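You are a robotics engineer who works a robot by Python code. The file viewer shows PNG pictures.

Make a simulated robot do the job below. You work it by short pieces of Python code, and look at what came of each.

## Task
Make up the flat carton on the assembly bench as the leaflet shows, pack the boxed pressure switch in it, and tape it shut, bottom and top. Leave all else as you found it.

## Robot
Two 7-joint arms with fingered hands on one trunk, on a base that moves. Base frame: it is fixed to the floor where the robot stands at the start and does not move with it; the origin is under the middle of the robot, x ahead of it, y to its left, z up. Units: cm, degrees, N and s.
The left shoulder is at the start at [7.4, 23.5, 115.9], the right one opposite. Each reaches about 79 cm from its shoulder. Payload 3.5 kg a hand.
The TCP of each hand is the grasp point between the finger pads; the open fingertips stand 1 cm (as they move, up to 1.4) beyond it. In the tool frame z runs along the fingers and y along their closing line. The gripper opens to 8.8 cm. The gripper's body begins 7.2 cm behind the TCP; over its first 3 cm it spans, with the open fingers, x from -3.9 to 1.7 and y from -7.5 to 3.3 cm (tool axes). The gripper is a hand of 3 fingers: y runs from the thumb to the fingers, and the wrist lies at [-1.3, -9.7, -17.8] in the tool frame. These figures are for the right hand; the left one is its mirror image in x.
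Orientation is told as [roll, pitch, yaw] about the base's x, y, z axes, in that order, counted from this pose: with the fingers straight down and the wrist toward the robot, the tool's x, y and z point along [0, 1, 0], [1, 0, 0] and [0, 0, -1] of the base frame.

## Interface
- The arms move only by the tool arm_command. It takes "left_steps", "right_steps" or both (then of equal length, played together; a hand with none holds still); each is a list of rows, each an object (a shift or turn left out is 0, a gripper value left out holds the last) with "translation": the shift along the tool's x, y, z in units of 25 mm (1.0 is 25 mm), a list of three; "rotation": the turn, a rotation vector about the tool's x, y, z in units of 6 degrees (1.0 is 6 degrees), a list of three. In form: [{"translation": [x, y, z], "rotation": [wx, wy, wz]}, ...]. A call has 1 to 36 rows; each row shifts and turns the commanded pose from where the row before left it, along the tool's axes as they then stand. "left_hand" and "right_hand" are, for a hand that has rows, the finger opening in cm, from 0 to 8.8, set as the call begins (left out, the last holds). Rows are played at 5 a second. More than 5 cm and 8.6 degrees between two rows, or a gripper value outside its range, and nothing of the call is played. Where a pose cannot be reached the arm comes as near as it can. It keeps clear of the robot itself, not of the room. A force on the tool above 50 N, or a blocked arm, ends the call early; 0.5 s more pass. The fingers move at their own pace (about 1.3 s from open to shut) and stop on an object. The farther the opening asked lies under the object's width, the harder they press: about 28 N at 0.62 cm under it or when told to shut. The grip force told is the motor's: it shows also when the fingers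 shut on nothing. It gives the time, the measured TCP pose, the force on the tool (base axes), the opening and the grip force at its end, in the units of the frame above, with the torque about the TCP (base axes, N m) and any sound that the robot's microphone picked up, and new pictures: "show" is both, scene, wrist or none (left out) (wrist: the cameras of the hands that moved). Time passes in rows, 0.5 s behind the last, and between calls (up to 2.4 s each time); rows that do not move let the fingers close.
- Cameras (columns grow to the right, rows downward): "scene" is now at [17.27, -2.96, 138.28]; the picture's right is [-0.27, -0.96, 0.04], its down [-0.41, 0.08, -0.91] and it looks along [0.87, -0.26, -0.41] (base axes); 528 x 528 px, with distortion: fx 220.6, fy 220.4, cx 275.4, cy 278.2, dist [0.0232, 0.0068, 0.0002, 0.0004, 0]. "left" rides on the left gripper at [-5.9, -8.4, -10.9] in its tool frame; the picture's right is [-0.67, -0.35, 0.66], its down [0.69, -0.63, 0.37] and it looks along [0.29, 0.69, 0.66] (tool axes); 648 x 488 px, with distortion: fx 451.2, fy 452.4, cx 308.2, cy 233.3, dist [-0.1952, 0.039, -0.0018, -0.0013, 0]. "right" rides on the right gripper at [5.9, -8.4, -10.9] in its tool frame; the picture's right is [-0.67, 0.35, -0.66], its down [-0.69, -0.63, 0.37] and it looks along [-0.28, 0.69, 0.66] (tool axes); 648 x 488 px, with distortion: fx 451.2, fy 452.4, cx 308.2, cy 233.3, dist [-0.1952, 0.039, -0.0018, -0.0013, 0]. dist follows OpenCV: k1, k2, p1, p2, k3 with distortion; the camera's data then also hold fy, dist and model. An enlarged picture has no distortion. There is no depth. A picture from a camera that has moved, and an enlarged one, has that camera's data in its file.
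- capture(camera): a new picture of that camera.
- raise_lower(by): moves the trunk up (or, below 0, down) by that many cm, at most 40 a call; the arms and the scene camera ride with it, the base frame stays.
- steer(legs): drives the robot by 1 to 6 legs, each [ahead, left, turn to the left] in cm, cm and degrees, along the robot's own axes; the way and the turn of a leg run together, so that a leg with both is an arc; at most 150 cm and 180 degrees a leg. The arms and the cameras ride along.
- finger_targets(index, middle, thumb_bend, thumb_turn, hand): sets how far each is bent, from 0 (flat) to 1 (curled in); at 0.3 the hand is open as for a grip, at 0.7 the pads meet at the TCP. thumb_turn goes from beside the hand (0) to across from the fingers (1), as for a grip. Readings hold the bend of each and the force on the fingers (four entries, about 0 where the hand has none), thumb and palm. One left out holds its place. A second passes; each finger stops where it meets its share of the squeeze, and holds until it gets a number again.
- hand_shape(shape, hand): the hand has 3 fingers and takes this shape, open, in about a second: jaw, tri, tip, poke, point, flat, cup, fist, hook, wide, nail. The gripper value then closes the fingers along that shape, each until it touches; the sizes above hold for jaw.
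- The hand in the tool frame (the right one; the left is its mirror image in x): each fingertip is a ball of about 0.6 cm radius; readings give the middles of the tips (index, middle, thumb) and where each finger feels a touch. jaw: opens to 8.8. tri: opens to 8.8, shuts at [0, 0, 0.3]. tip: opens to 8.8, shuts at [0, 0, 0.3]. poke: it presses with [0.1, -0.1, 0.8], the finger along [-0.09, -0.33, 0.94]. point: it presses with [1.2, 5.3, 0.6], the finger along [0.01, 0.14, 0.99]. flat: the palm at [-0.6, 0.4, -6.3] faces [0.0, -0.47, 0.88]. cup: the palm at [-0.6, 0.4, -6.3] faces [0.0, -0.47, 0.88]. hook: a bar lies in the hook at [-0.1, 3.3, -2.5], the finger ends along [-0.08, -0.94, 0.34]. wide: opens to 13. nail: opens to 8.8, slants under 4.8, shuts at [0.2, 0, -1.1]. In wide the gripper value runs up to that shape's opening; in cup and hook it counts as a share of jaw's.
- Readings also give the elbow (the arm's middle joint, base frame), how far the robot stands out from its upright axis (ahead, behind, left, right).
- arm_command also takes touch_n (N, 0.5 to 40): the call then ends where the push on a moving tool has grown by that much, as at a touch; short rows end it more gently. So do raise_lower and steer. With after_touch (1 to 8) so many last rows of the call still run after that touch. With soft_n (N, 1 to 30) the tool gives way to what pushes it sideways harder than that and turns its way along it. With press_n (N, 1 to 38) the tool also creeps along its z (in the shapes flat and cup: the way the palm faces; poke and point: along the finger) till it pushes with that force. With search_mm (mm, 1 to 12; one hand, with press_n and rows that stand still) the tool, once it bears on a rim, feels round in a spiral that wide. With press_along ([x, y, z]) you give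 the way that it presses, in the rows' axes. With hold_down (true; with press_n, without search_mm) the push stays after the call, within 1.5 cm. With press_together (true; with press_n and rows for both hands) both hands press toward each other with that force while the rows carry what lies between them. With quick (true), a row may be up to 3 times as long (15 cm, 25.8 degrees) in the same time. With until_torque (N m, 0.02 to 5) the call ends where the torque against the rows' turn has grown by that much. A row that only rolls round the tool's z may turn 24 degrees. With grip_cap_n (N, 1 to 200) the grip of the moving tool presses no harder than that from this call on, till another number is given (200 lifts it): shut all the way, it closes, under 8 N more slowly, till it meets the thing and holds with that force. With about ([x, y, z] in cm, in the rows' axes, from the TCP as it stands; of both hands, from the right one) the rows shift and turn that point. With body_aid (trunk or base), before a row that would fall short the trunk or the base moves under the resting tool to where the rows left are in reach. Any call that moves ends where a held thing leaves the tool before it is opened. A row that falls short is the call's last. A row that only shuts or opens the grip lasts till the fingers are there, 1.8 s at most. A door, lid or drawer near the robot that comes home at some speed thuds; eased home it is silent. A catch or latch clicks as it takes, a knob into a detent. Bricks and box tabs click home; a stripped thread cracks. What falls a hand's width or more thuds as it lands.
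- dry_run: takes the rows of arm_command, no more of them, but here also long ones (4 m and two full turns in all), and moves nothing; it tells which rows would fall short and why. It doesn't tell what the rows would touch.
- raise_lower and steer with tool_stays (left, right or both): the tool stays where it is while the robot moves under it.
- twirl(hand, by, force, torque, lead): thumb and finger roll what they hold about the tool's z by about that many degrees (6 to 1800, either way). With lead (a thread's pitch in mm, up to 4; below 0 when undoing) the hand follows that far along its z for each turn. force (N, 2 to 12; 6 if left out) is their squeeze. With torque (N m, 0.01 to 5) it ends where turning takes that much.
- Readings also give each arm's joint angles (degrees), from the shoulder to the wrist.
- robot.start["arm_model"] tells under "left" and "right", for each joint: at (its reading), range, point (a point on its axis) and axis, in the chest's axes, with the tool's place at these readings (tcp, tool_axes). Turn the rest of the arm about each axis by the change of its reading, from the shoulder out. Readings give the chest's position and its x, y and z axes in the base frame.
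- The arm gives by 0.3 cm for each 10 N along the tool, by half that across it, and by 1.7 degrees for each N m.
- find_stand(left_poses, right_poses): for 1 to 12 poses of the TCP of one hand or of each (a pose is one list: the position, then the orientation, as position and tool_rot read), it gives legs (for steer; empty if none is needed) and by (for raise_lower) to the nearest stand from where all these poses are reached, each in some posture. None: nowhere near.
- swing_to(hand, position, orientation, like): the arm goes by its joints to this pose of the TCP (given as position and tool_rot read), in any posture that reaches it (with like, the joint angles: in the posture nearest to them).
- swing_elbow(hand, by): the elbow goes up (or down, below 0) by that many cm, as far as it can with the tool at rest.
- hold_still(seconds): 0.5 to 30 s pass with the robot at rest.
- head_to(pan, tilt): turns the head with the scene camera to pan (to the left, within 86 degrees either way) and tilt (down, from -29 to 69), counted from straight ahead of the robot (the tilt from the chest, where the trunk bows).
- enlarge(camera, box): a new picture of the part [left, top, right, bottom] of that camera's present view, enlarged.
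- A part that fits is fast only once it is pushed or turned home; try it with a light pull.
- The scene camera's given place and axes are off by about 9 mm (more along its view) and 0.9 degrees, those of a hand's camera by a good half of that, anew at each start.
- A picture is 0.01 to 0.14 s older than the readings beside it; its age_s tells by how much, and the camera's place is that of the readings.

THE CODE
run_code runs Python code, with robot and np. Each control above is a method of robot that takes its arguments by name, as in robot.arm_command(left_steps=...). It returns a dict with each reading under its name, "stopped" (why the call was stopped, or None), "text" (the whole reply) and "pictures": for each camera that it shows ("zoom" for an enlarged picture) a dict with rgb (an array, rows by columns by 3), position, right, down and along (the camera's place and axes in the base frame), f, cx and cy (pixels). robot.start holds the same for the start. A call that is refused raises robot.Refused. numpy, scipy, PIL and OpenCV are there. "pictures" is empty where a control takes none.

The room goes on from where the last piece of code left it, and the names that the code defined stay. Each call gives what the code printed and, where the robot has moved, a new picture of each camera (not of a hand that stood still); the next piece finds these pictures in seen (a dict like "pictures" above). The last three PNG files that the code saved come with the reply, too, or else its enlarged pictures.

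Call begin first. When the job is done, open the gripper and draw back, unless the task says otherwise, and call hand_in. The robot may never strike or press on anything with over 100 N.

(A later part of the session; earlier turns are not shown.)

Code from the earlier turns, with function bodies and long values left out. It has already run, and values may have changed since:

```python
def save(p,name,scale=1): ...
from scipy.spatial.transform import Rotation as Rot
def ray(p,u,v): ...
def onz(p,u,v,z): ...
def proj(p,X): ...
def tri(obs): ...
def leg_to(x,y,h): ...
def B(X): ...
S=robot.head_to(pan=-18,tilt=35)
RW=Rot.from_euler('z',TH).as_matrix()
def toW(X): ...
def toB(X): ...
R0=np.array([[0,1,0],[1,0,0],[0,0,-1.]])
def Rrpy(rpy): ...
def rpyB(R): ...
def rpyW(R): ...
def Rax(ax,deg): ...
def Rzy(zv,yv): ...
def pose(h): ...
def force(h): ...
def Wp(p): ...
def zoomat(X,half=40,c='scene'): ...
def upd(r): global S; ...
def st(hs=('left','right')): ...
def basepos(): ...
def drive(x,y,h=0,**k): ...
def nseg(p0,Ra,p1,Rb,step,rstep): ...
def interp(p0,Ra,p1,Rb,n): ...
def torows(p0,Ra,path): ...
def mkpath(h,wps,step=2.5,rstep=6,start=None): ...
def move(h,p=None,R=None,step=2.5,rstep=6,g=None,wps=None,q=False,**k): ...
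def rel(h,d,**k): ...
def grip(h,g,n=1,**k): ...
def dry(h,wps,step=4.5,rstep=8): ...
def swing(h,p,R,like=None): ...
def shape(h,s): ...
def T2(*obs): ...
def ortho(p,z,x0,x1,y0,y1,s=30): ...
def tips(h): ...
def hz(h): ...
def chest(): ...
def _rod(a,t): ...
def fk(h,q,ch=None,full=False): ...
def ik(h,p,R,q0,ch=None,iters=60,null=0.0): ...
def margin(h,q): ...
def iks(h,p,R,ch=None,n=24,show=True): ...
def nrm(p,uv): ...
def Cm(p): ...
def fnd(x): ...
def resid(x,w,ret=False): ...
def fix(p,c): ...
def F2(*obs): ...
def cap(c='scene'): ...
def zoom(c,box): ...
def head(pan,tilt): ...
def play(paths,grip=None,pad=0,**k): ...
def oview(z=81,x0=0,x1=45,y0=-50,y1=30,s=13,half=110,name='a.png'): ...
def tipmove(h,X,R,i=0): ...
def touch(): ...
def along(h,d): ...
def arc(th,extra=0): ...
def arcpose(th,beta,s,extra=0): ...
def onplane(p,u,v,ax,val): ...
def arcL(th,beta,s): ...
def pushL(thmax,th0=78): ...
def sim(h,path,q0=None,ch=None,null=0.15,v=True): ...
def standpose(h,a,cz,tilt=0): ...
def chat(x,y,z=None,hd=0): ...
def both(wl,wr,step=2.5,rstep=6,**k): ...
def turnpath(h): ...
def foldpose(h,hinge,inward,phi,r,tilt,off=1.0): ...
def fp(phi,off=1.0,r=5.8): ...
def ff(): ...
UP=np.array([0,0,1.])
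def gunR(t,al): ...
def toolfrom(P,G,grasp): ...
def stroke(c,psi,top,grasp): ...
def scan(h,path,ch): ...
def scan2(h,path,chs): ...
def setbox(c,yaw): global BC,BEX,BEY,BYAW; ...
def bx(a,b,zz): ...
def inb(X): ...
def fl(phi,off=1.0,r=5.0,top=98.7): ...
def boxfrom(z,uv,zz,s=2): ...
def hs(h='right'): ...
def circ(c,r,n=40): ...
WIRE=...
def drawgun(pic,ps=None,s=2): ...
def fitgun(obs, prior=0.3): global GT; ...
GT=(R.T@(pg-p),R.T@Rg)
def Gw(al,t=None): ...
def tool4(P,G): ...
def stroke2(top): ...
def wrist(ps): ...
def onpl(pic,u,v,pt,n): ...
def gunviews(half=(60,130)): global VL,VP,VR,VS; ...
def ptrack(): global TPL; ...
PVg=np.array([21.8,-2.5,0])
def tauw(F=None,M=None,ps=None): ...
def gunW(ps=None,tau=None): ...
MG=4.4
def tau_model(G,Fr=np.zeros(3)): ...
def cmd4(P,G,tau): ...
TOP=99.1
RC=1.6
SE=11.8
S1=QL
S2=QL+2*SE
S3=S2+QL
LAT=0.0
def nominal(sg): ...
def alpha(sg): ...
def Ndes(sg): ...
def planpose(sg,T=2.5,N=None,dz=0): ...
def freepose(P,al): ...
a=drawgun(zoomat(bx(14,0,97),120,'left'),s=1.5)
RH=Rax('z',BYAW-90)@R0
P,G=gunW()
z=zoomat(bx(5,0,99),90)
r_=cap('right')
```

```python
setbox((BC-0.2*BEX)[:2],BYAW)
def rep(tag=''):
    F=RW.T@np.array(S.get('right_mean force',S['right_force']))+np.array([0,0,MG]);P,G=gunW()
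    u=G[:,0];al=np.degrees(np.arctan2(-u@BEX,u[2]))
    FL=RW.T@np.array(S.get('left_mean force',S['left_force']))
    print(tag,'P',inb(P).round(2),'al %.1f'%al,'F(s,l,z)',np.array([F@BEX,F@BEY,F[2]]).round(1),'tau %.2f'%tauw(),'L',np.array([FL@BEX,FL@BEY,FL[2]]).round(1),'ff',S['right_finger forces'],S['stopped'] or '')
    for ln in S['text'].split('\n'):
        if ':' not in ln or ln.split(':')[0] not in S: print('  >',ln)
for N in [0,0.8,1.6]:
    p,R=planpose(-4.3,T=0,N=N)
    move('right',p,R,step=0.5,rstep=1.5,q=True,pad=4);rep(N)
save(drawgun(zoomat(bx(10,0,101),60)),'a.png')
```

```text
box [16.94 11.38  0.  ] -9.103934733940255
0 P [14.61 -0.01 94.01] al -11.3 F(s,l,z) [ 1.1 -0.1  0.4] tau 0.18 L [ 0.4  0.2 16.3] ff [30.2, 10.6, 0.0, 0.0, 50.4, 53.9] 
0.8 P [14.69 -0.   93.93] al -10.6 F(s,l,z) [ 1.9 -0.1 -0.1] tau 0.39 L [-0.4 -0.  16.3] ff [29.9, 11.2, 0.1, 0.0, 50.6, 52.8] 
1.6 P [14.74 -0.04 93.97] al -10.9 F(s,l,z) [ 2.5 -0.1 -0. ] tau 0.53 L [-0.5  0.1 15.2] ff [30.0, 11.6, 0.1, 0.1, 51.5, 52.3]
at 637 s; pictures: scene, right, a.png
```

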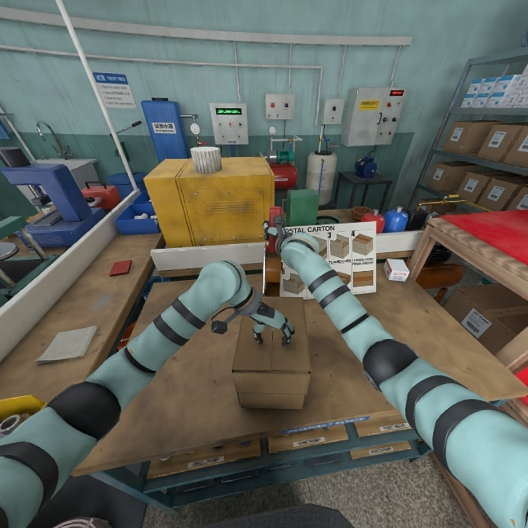

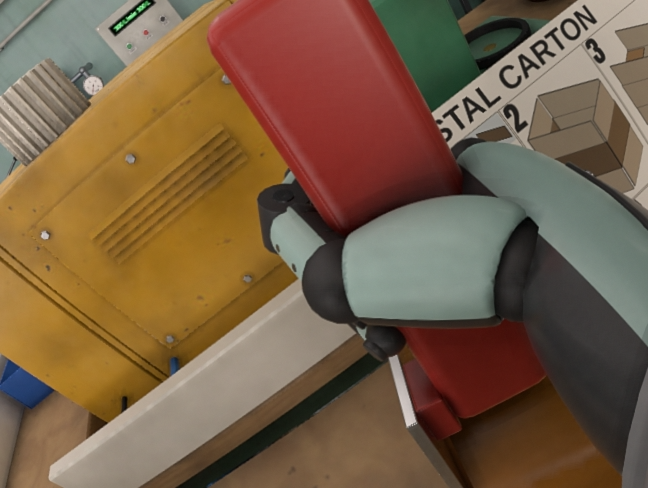

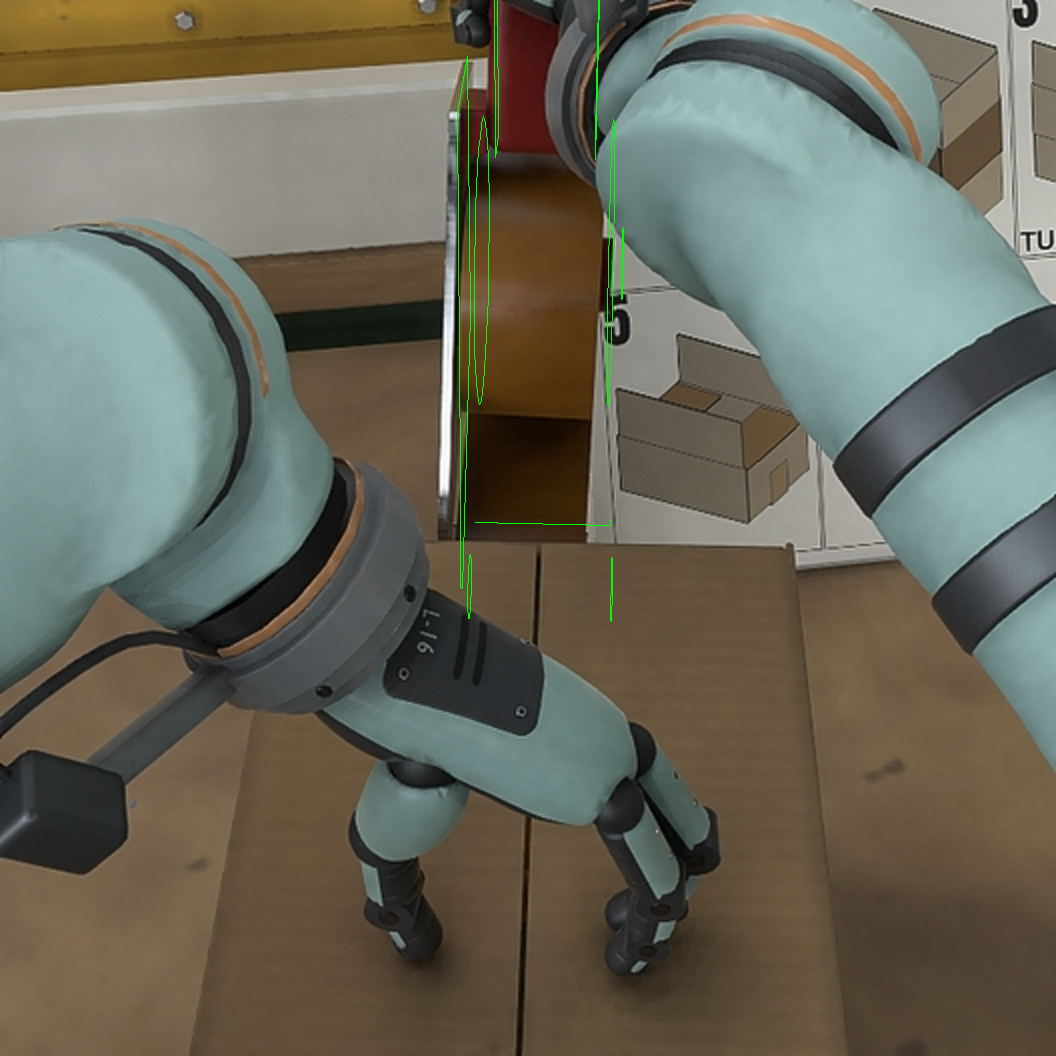

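```python
def shiftgun(dW):
    """rotate gun model about the pivot so that the roller moves by dW (world), along-u part is a shift"""
    global GT
    p,R=pose('right');Rg=R@GT[1];P0=p+R@GT[0];pv=P0+Rg@PVg
    r=P0-pv;dW=np.array(dW,float);w_=np.cross(r,dW)/(r@r);Q=Rot.from_rotvec(w_).as_matrix()
    P1=pv+Q@r+r*(dW@r)/(r@r)
    GT=(R.T@(P1-p),R.T@Q@Rg)
GT_old=GT
shiftgun(-1.35*BEX+0.6*BEY);rep('recal')
for sg,N in [(-4.6,3.3),(-4.5,4.0),(-4.0,4.0),(-3.5,4.0),(-3.0,4.0)]:
    LAT=np.interp(sg,[-4.6,-1],[0.6,0])
    p,R=planpose(sg,T=0,N=N)
    move('right',p,R,step=0.5,rstep=1.5,q=True,pad=4);rep((sg,N))
save(drawgun(zoomat(bx(10,0,101),60)),'a.png')
```

```text
recal P [13.17  0.55 93.88] al -14.5 F(s,l,z) [ 2.5 -0.1 -0. ] tau 0.50 L [-0.5  0.1 15.2] ff [30.0, 11.6, 0.1, 0.1, 51.5, 52.3] 
(-4.6, 3.3) P [13.14  0.81 94.14] al -15.3 F(s,l,z) [3.2 0.2 0.5] tau 0.60 L [-0.7 -0.2 15.4] ff [30.0, 12.3, 0.0, 0.0, 52.0, 52.2] 
(-4.5, 4.0) P [13.19  0.55 94.31] al -15.3 F(s,l,z) [3.8 0.5 0.4] tau 0.75 L [-0.7  0.6 16.4] ff [30.3, 14.4, 0.0, 0.0, 52.5, 52.4] 
(-4.0, 4.0) P [13.4   0.44 94.76] al -14.3 F(s,l,z) [ 3.8 -0.3  0.5] tau 0.82 L [-0.7  0.8 15.8] ff [30.3, 14.3, 0.0, 0.0, 53.2, 52.1] 
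(-3.5, 4.0) P [13.23  0.53 95.28] al -14.1 F(s,l,z) [ 4.  -0.2  0.4] tau 0.80 L [-1.4  1.  15.6] ff [30.4, 15.1, 0.0, 0.0, 53.1, 52.5] 
(-3.0, 4.0) P [12.68  0.17 95.96] al -15.3 F(s,l,z) [3.4 0.1 0.1] tau 0.68 L [-0.6  0.1 15.7] ff [30.1, 14.5, 0.0, 0.1, 52.3, 52.6]
at 644 s; pictures: scene, right, a.png
```

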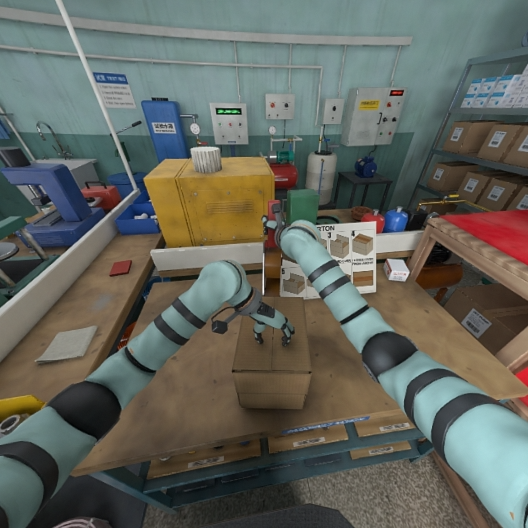

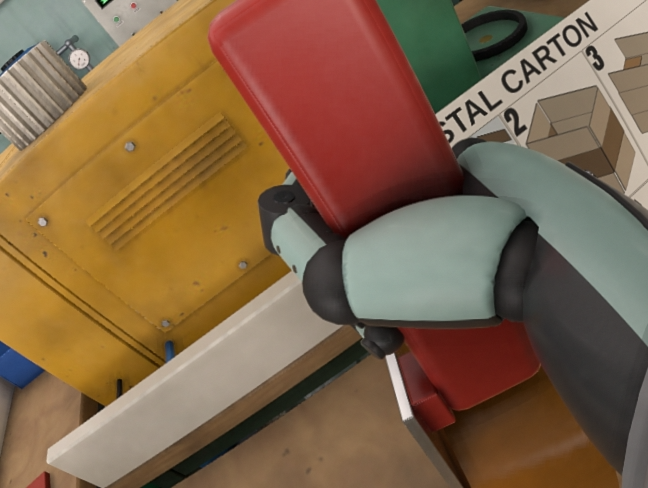

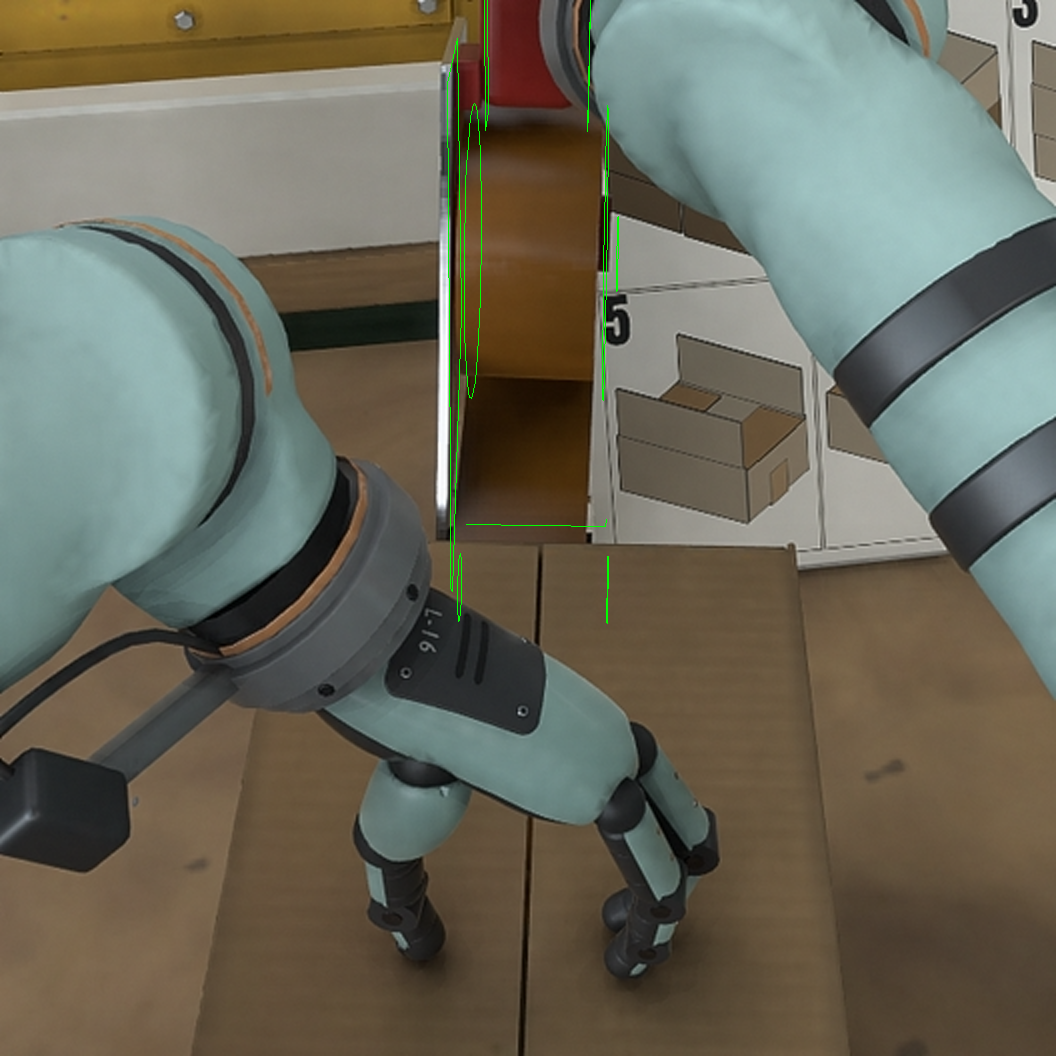

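```python
print([k for k in S.keys()])
for w_ in WIRE: print(len(w_), w_[:10].round(1).tolist() if len(w_)<14 else (w_.mean(0).round(1)))
zz=zoomat(bx(12,0,100),22);save(zz,'a.png',2)
upd(robot.hold_still(seconds=1.5));rep()
```

```text
['stopped', 'text', 't', 'left_position', 'left_tool_rot', 'left_force', 'left_mean force', 'left_still pressing with', 'left_moment', 'left_gripper_width', 'left_finger_force', 'left_shape', 'left_bend', 'left_finger forces', 'left_fingertips', 'left_touch', 'left_joint angles', 'left_elbow', 'right_position', 'right_tool_rot', 'right_force', 'right_mean force', 'right_moment', 'right_gripper_width', 'right_finger_force', 'right_shape', 'right_bend', 'right_finger forces', 'right_fingertips', 'right_touch', 'right_joint angles', 'right_elbow', "right joints allow a turn about the tool's z of", 'trunk travel left (down, up)', 'robot x, y, heading', 'stands out', 'chest position', 'chest axes', 'head pan, tilt', 'pictures']
40 [ 0.  -0.   2.7]
40 [ 0.  -0.  -2.7]
40 [10.8 -5.7  2.4]
40 [10.8 -5.7 -2.4]
40 [10.7 -5.7  2.8]
3 [[2.0, -1.6, 2.6], [1.2, -2.6, 2.6], [1.2, -2.6, -2.6]]
5 [[16.5, -1.4, 1.7], [29.3, -1.2, 1.7], [29.3, -3.4, 1.7], [16.5, -3.6, 1.7], [16.5, -1.4, 1.7]]
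5 [[16.5, -1.4, -1.7], [29.3, -1.2, -1.7], [29.3, -3.4, -1.7], [16.5, -3.6, -1.7], [16.5, -1.4, -1.7]]
7 [[18.1, -1.4, -3.0], [18.3, -6.8, -3.0], [7.8, -7.2, -3.0], [-0.5, -0.6, -3.0], [0.2, 0.4, -3.0], [4.4, -0.4, -3.0], [18.1, -1.4, -3.0]]
 P [12.66  0.17 95.97] al -15.4 F(s,l,z) [3.6 0.4 0.1] tau 0.68 L [-0.5 -0.1 15.3] ff [30.2, 14.4, 0.0, 0.0, 52.3, 52.8]
at 646 s; pictures: scene, a.png
```

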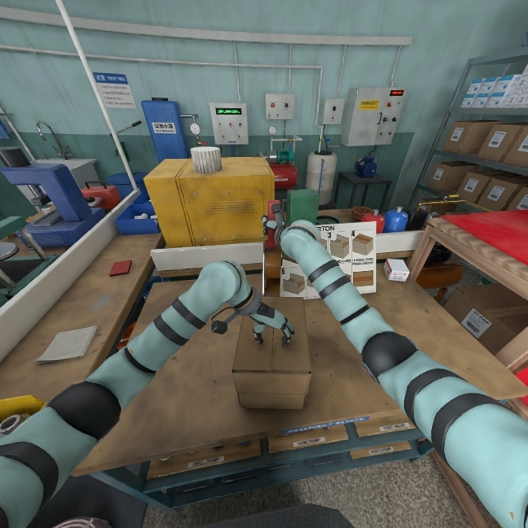

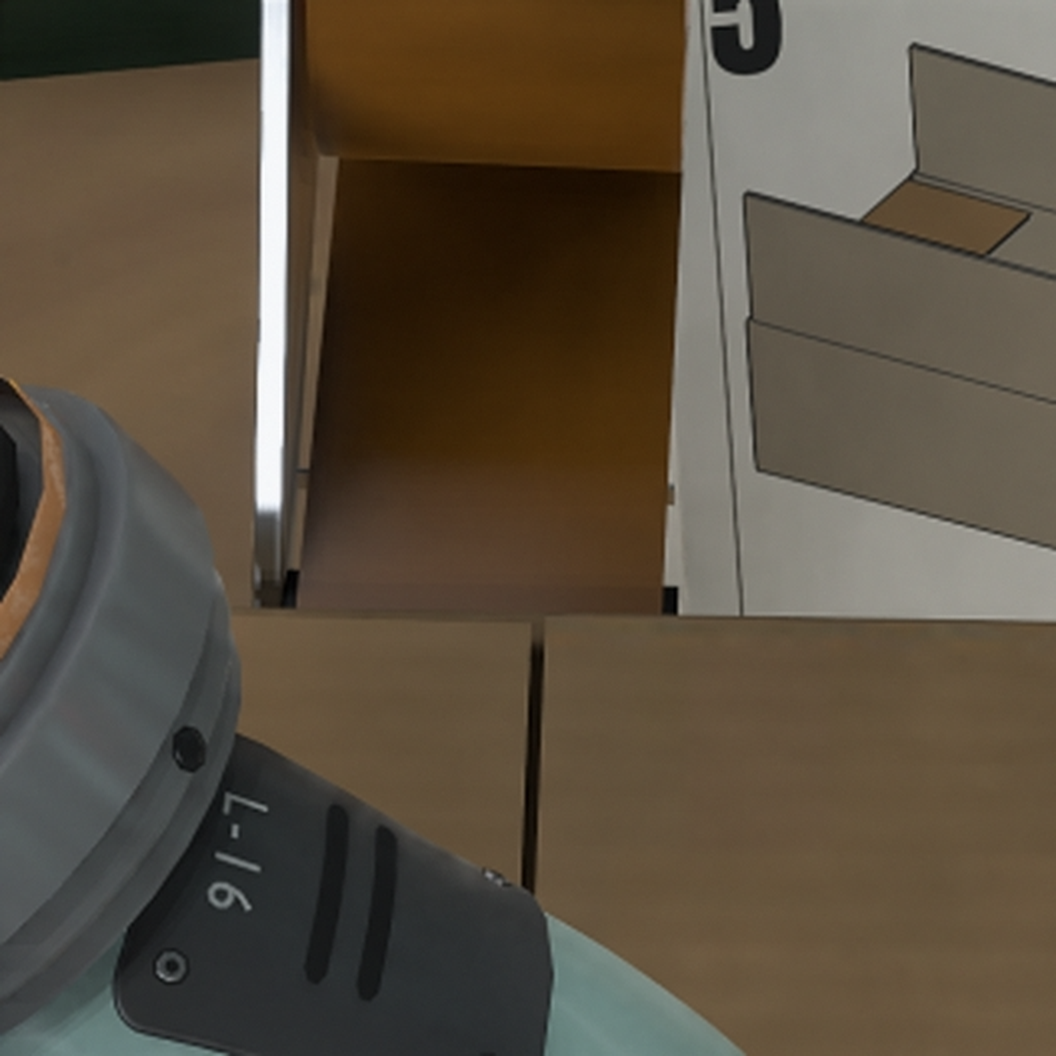

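```python
shiftgun(0.5*BEY+0.45*BEX+0.2*UP);rep('recal')
for sg,N in [(-2.1,3.8),(-1.5,3.8),(-1.0,3.8),(-0.5,3.8),(0,3.8)]:
    LAT=np.interp(sg,[-2.6,-0.5],[0.6,0])
    p,R=planpose(sg,T=0,N=N)
    move('right',p,R,step=0.6,rstep=1.5,q=True,pad=4);rep((sg,N))
save(drawgun(zoomat(bx(10,0,101),60)),'a.png')
zz=zoomat(bx(12,0,100),22);save(zz,'b.png',2)
```

```text
recal P [13.26  0.66 96.18] al -14.4 F(s,l,z) [3.6 0.4 0.1] tau 0.70 L [-0.5 -0.1 15.3] ff [30.2, 14.4, 0.0, 0.0, 52.3, 52.8] 
(-2.1, 3.8) P [13.41  0.42 96.59] al -12.6 F(s,l,z) [3.4 0.4 0.7] tau 0.75 L [-0.  -0.8 16.5] ff [30.3, 15.3, 0.0, 0.1, 52.6, 53.0] 
(-1.5, 3.8) P [13.55  0.33 97.29] al -11.7 F(s,l,z) [3.6 0.6 0.1] tau 0.79 L [-0.3 -1.3 15.3] ff [30.4, 16.1, 0.0, 0.0, 53.1, 53.4] 
(-1.0, 3.8) P [13.18  0.26 97.69] al -9.0 F(s,l,z) [3.8 0.3 0.5] tau 0.71 L [-1.1 -0.6 15.4] ff [30.4, 15.6, 0.0, 0.0, 53.4, 53.8] 
(-0.5, 3.8) P [12.78 -0.06 98.3 ] al -5.8 F(s,l,z) [ 3.6 -0.   0.3] tau 0.65 L [ 0.2 -0.2 16.5] ff [30.4, 15.1, 0.0, 0.1, 53.9, 54.1] 
(0, 3.8) P [12.   -0.08 99.06] al -4.9 F(s,l,z) [3.3 0.2 2.7] tau 0.48 L [-0.8  0.4 15.7] ff [29.9, 14.3, 0.0, 0.1, 53.0, 54.8]
at 654 s; pictures: scene, right, a.png, b.png
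```

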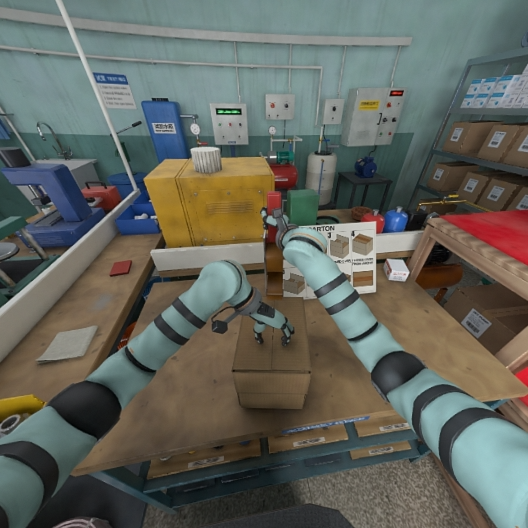

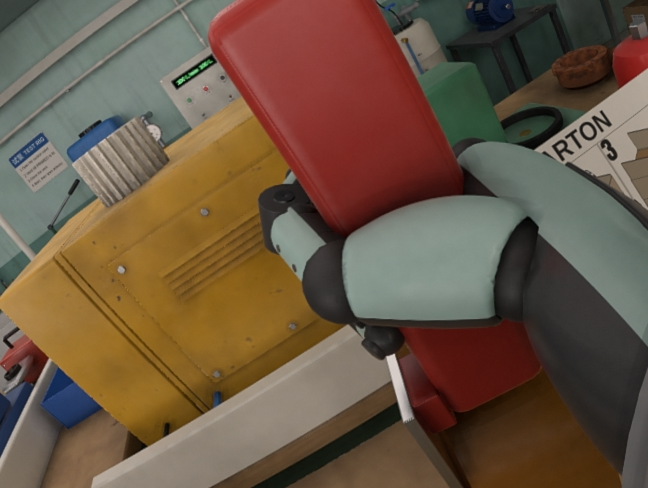

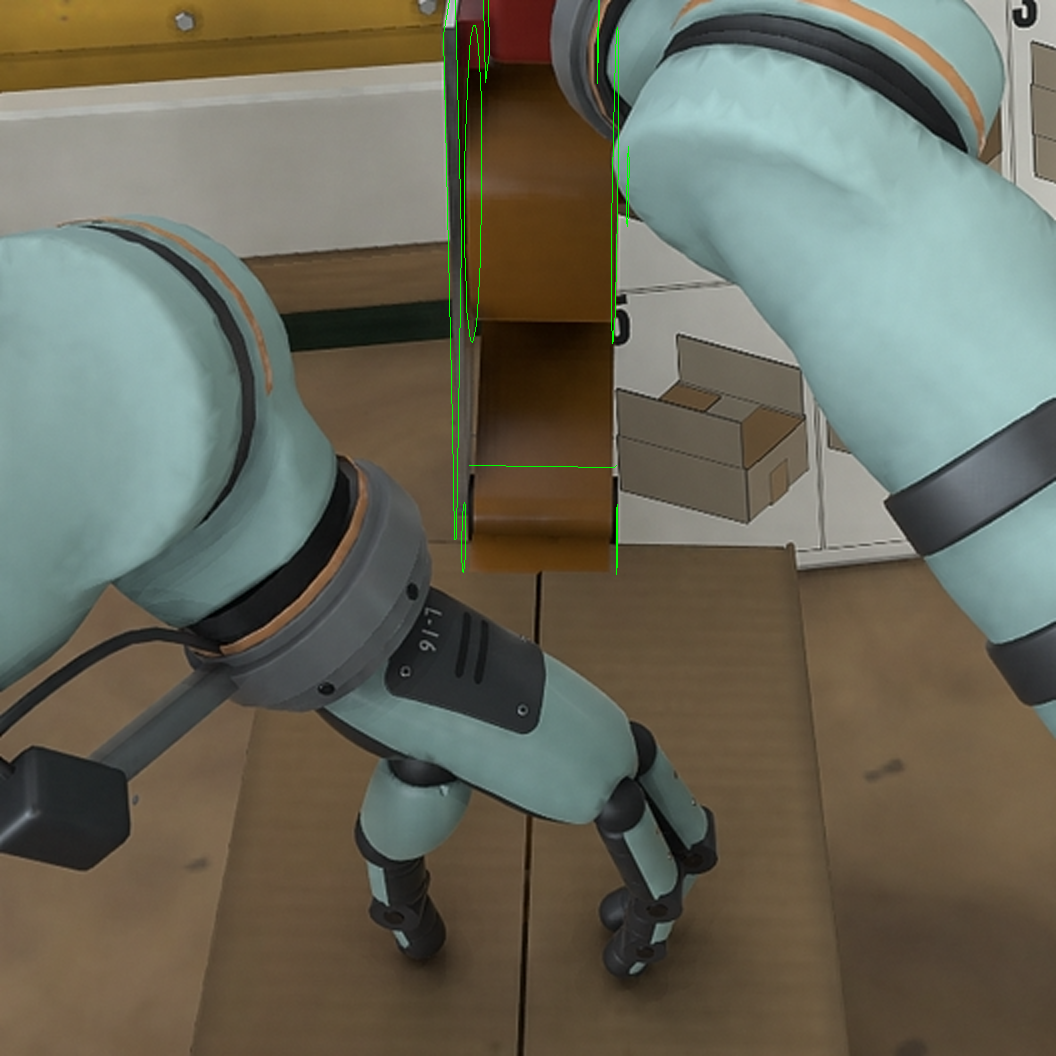

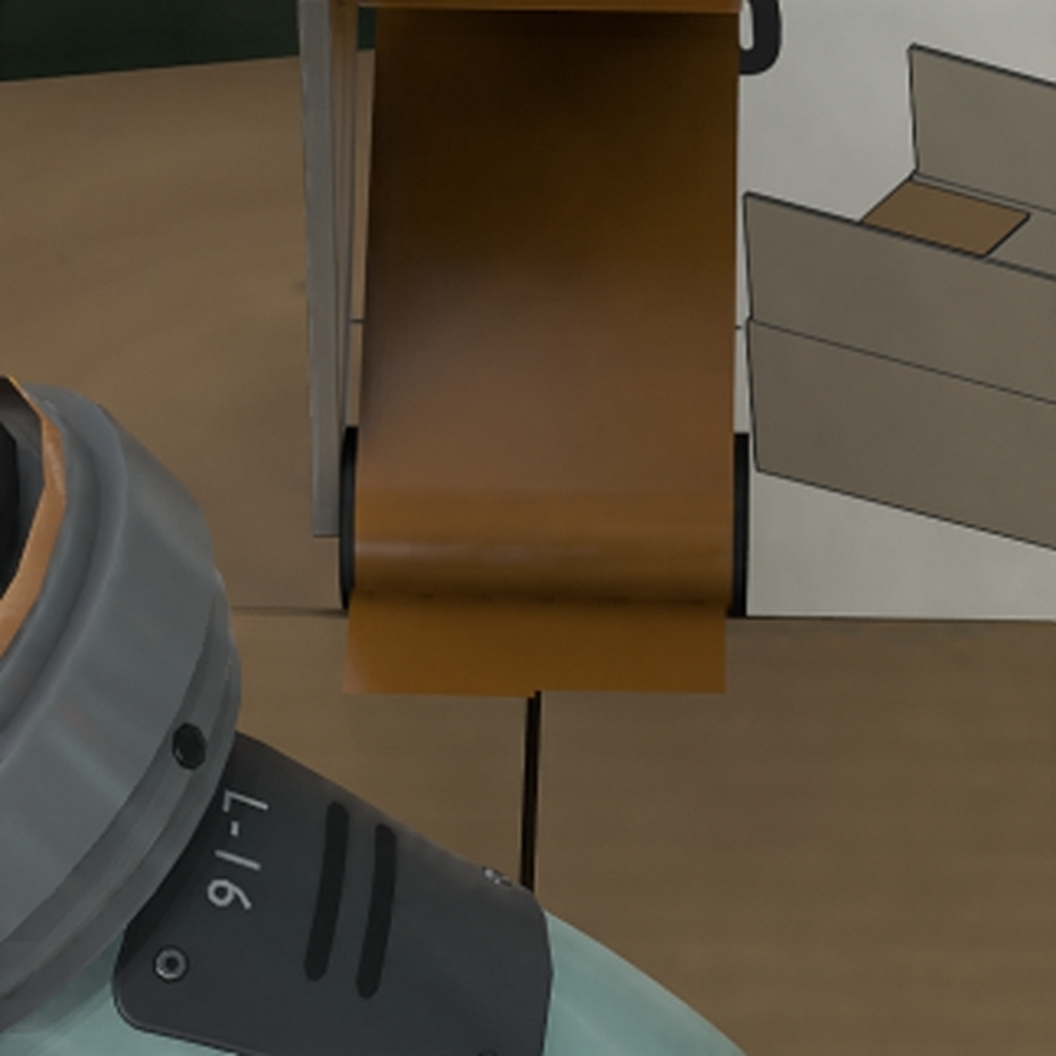

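```python
shiftgun(0.7*BEX+0.55*UP);rep('recal')
LAT=0
def gostep(sg,N,al=None,dz=0,ds=0,pad=3,step=0.8,rstep=2.0,T=0):
    P,n,t=nominal(sg);G=Gw(alpha(sg) if al is None else al)
    p,R=cmd4(P+UP*dz+BEX*ds,G,tau_model(G,N*n-T*t))
    move('right',p,R,step=step,rstep=rstep,q=True,pad=pad);rep((round(sg,1),N))
for sg,N,al in [(1.2,4,0),(1.6,4,5),(2.0,4.5,10)]:
    gostep(sg,N,al,dz=-0.1)
save(drawgun(zoomat(bx(10,0,101),60)),'a.png')
zz=zoomat(bx(12,0,100),22);save(zz,'b.png',2)
```

```text
recal P [12.85 -0.08 99.66] al -3.4 F(s,l,z) [3.3 0.2 2.7] tau 0.51 L [-0.8  0.4 15.7] ff [29.9, 14.3, 0.0, 0.1, 53.0, 54.8] 
(1.2, 4) P [12.27  0.14 99.82] al -1.5 F(s,l,z) [ 2.6 -0.5  3.4] tau 0.37 L [ 0.8  0.3 14.9] ff [30.1, 13.2, 0.0, 0.0, 53.5, 54.9] 
(1.6, 4) P [ 11.46  -0.1  100.01] al 1.9 F(s,l,z) [1.3 0.1 2.7] tau 0.11 L [-0.1 -0.1 16.3] ff [30.2, 13.3, 0.0, 0.0, 52.1, 57.2] 
(2.0, 4.5) P [ 11.46   0.03 100.06] al 7.8 F(s,l,z) [ 0.9 -0.   1.2] tau 0.07 L [ 0.2 -0.6 16.2] ff [30.6, 12.5, 0.0, 0.1, 52.2, 57.2]
at 658 s; pictures: scene, right, a.png, b.png
```

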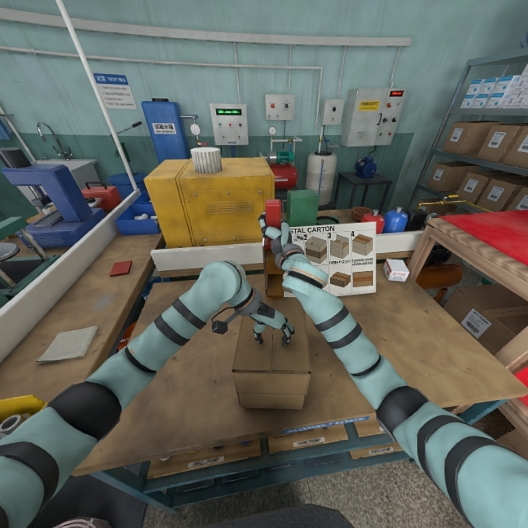

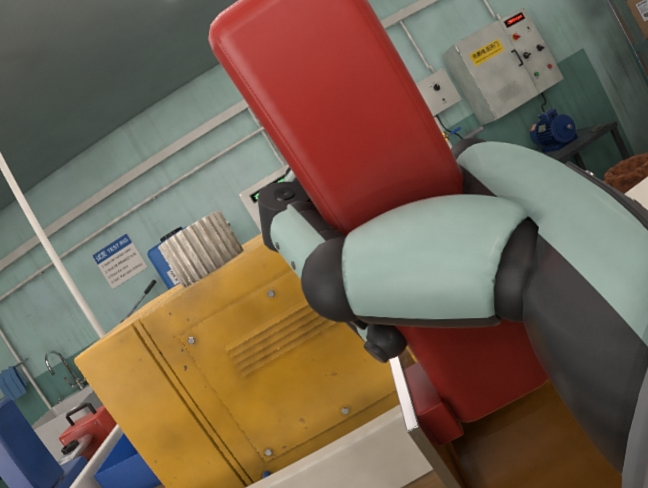

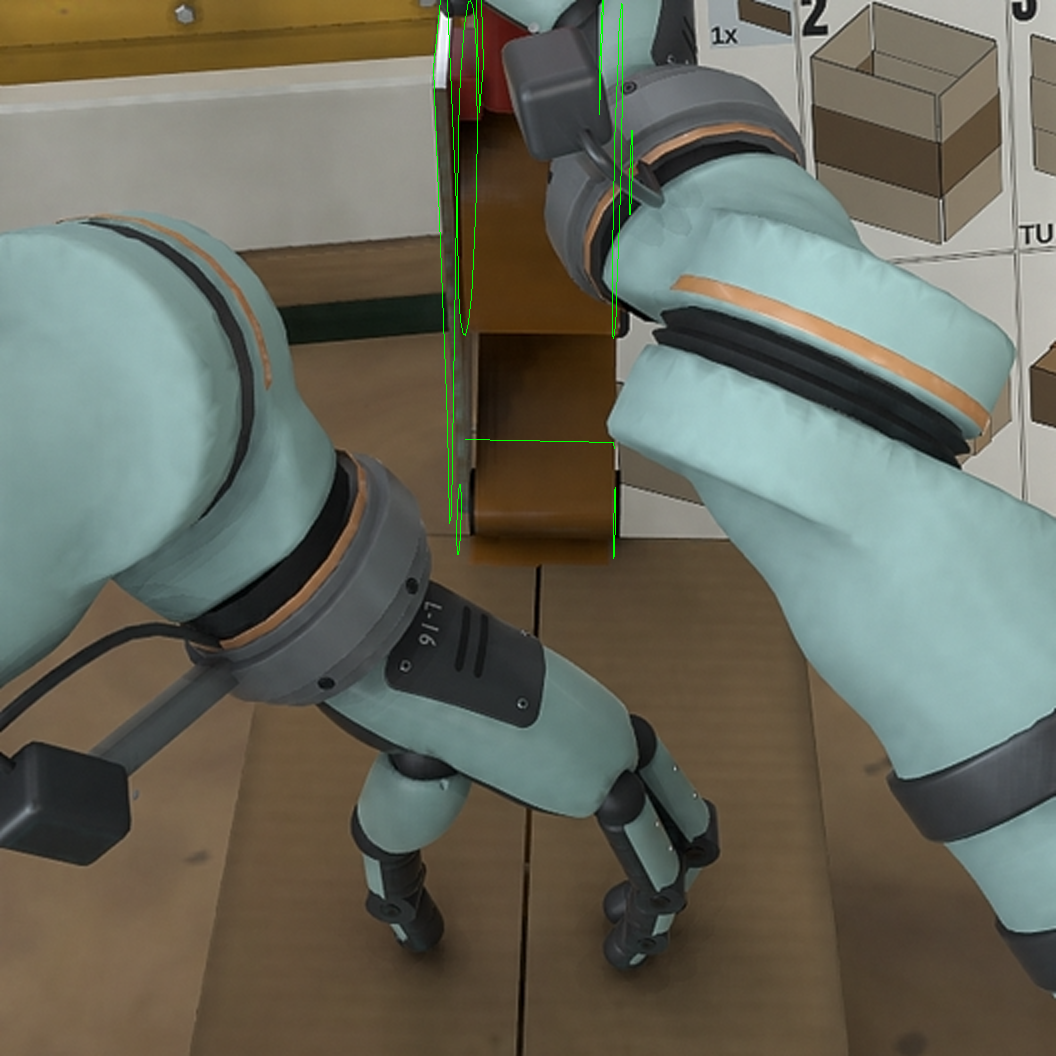

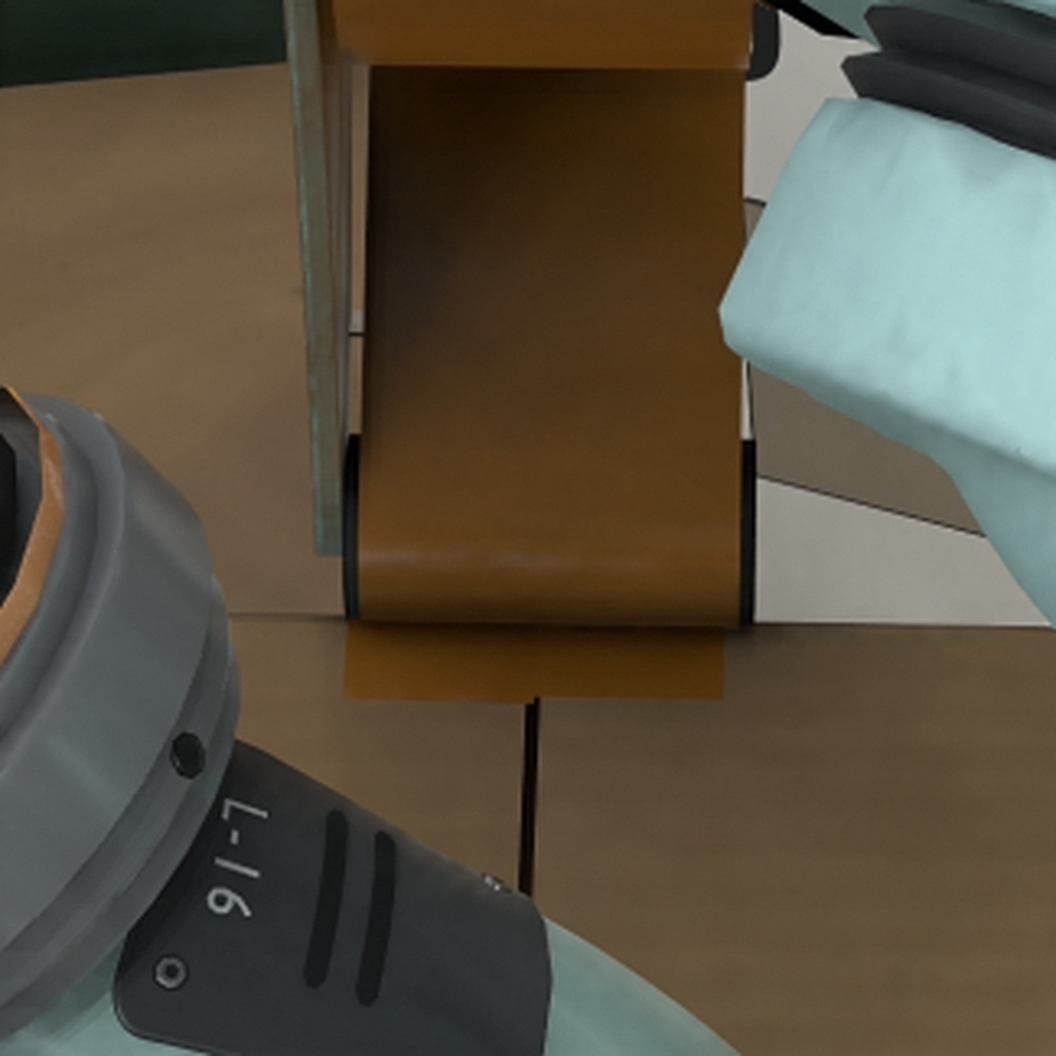

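```python
DZ=-0.25
def Fr():
    F=RW.T@np.array(S.get('right_mean force',S['right_force']))+np.array([0,0,MG]);return np.array([F@BEX,F@BEY,F[2]])
def topstep(sg,N=5,al=None,ds=0,**k):
    global DZ
    al=alpha(sg) if al is None else al
    gostep(sg,N,al,dz=DZ,ds=ds,**k)
    c=0.05+1.2*np.sin(np.radians(al-6.5))**2
    DZ+=np.clip(0.7*c*(Fr()[2]-N),-0.3,0.5);print('   DZ',round(DZ,2))
for sg,al in [(2.3,12),(2.8,15),(3.4,18),(4.2,20)]:
    topstep(sg,5,al)
save(drawgun(zoomat(bx(10,0,101),60)),'a.png')
zz=zoomat(bx(10,0,100),22);save(zz,'b.png',2)
```

```text
(2.3, 5) P [11.29 -0.03 99.88] al 10.1 F(s,l,z) [ 0.5 -0.   1.2] tau -0.09 L [ 0.6 -0.2 16.1] ff [30.7, 12.1, 0.0, 0.0, 52.2, 57.9] 
   DZ -0.41
(2.8, 5) P [11.43  0.15 99.88] al 14.9 F(s,l,z) [ 0.8 -0.2  0.7] tau -0.05 L [-0.5 -0.5 16.7] ff [30.8, 12.0, 0.0, 0.0, 52.4, 57.6] 
   DZ -0.65
(3.4, 5) P [11.92 -0.1  99.86] al 20.4 F(s,l,z) [ 1.2 -0.3  1.2] tau 0.12 L [ 0.1 -0.4 16.4] ff [31.4, 12.5, 0.0, 0.0, 52.7, 57.2] 
   DZ -0.9
(4.2, 5) P [ 12.4    0.06 100.1 ] al 26.0 F(s,l,z) [ 2.2 -0.4  2.4] tau 0.39 L [ 0.1 -0.4 16.3] ff [30.9, 12.7, 0.0, 0.1, 53.7, 55.7] 
   DZ -1.12
at 664 s; pictures: scene, right, a.png, b.png
```

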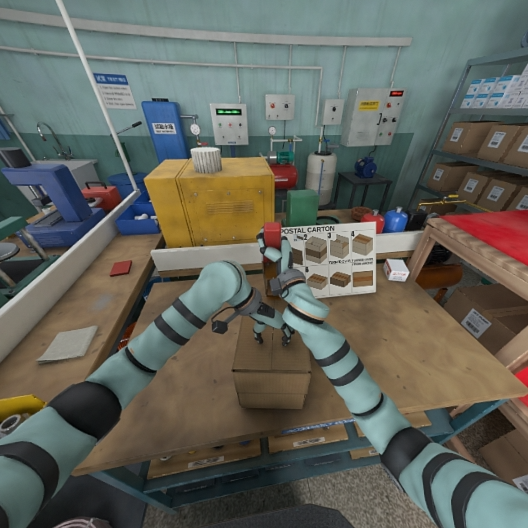

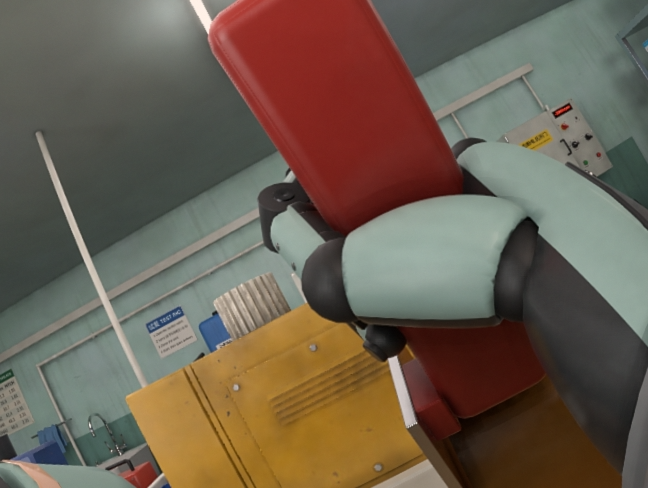

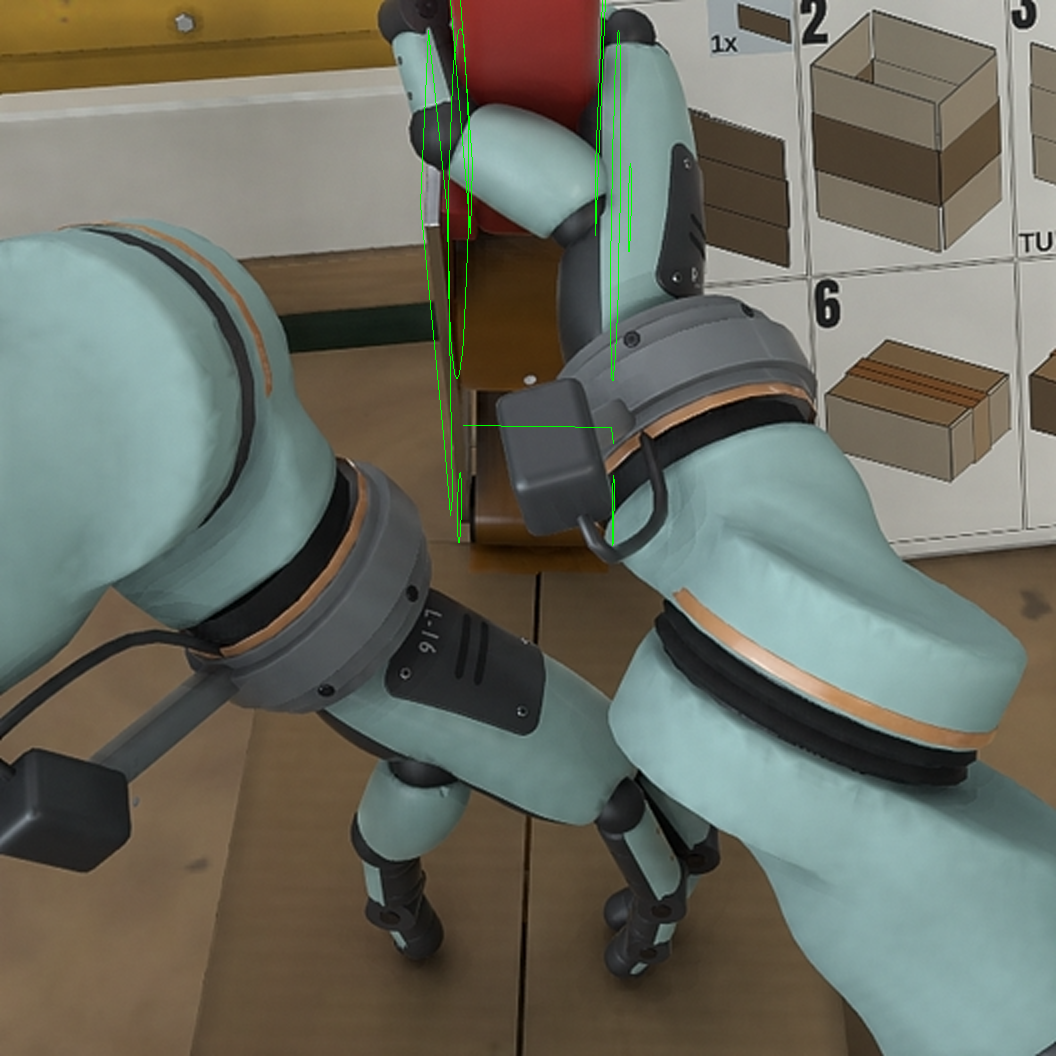

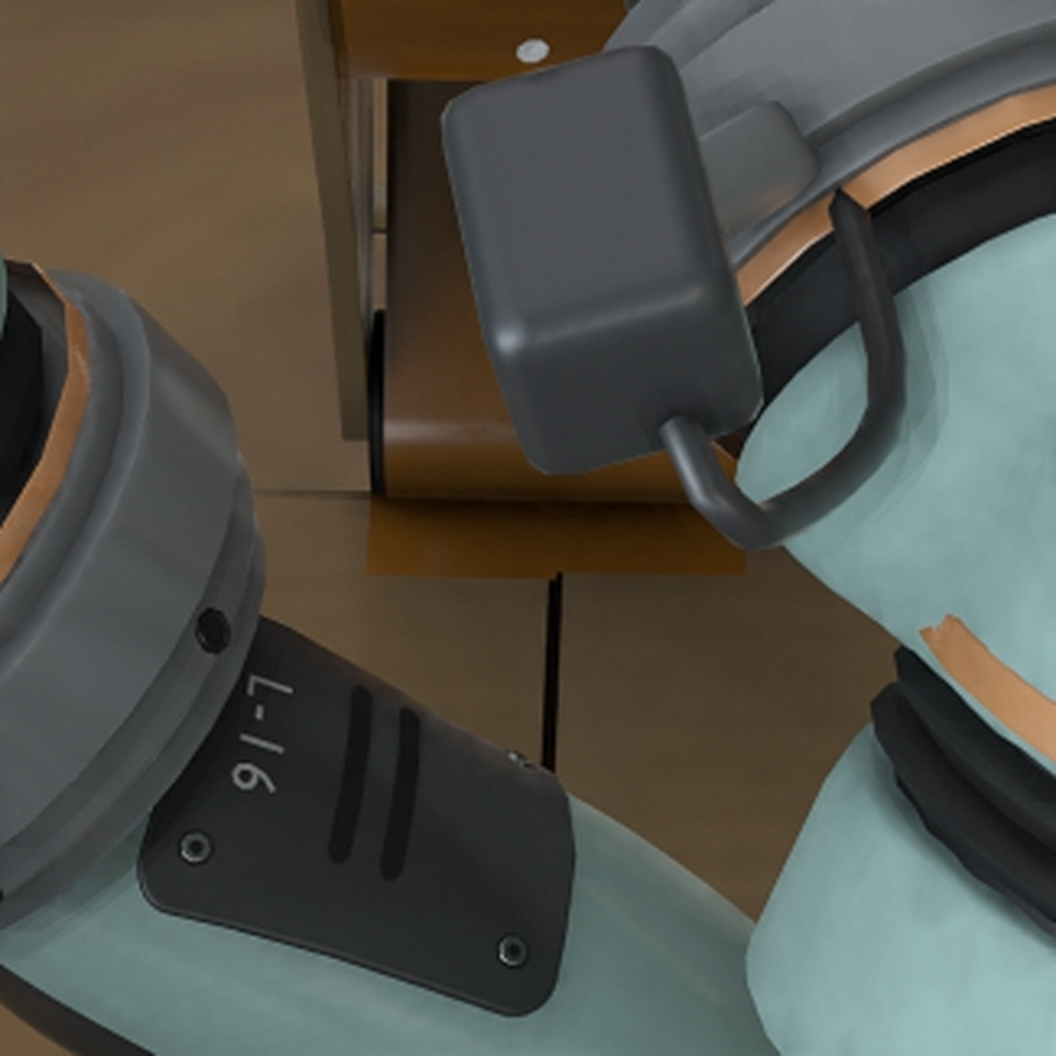

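```python
KG=5.75
P,G=gunW();d=bx(12.5,-0.1,100.0)-P;print(d);shiftgun(d);rep('recal')
DZ=0
for sg,N,al in [(1.7,4.5,24),(2.1,4.5,24),(2.5,4.5,24)]:
    gostep(sg,N,al,dz=-0.1,ds=-0.3,step=0.4)
zz=zoomat(bx(10,0,100),22);save(zz,'b.png',2)
```

```text
[ 1.07 -0.33  0.23]
recal P [ 12.47  -0.1  100.12] al 26.2 F(s,l,z) [ 2.2 -0.4  2.4] tau 0.39 L [ 0.1 -0.4 16.3] ff [30.9, 12.7, 0.0, 0.1, 53.7, 55.7] 
(1.7, 4.5) P [ 12.4   -0.22 100.12] al 24.5 F(s,l,z) [ 3.  -0.2  2.4] tau 0.46 L [-0.2 -0.3 16.1] ff [31.0, 13.1, 0.1, 0.0, 54.0, 55.4] 
(2.1, 4.5) P [ 12.06   0.06 100.14] al 24.6 F(s,l,z) [ 2.2 -0.3  2.8] tau 0.37 L [ 0.3 -0.4 16.9] ff [30.9, 12.3, 0.0, 0.0, 53.7, 55.2] 
(2.5, 4.5) P [ 11.71   0.05 100.26] al 24.6 F(s,l,z) [1.3 0.  2.3] tau 0.11 L [ 0.5 -0.4 16.8] ff [30.3, 12.0, 0.1, 0.1, 52.6, 56.5]
at 667 s; pictures: scene, right, b.png
```

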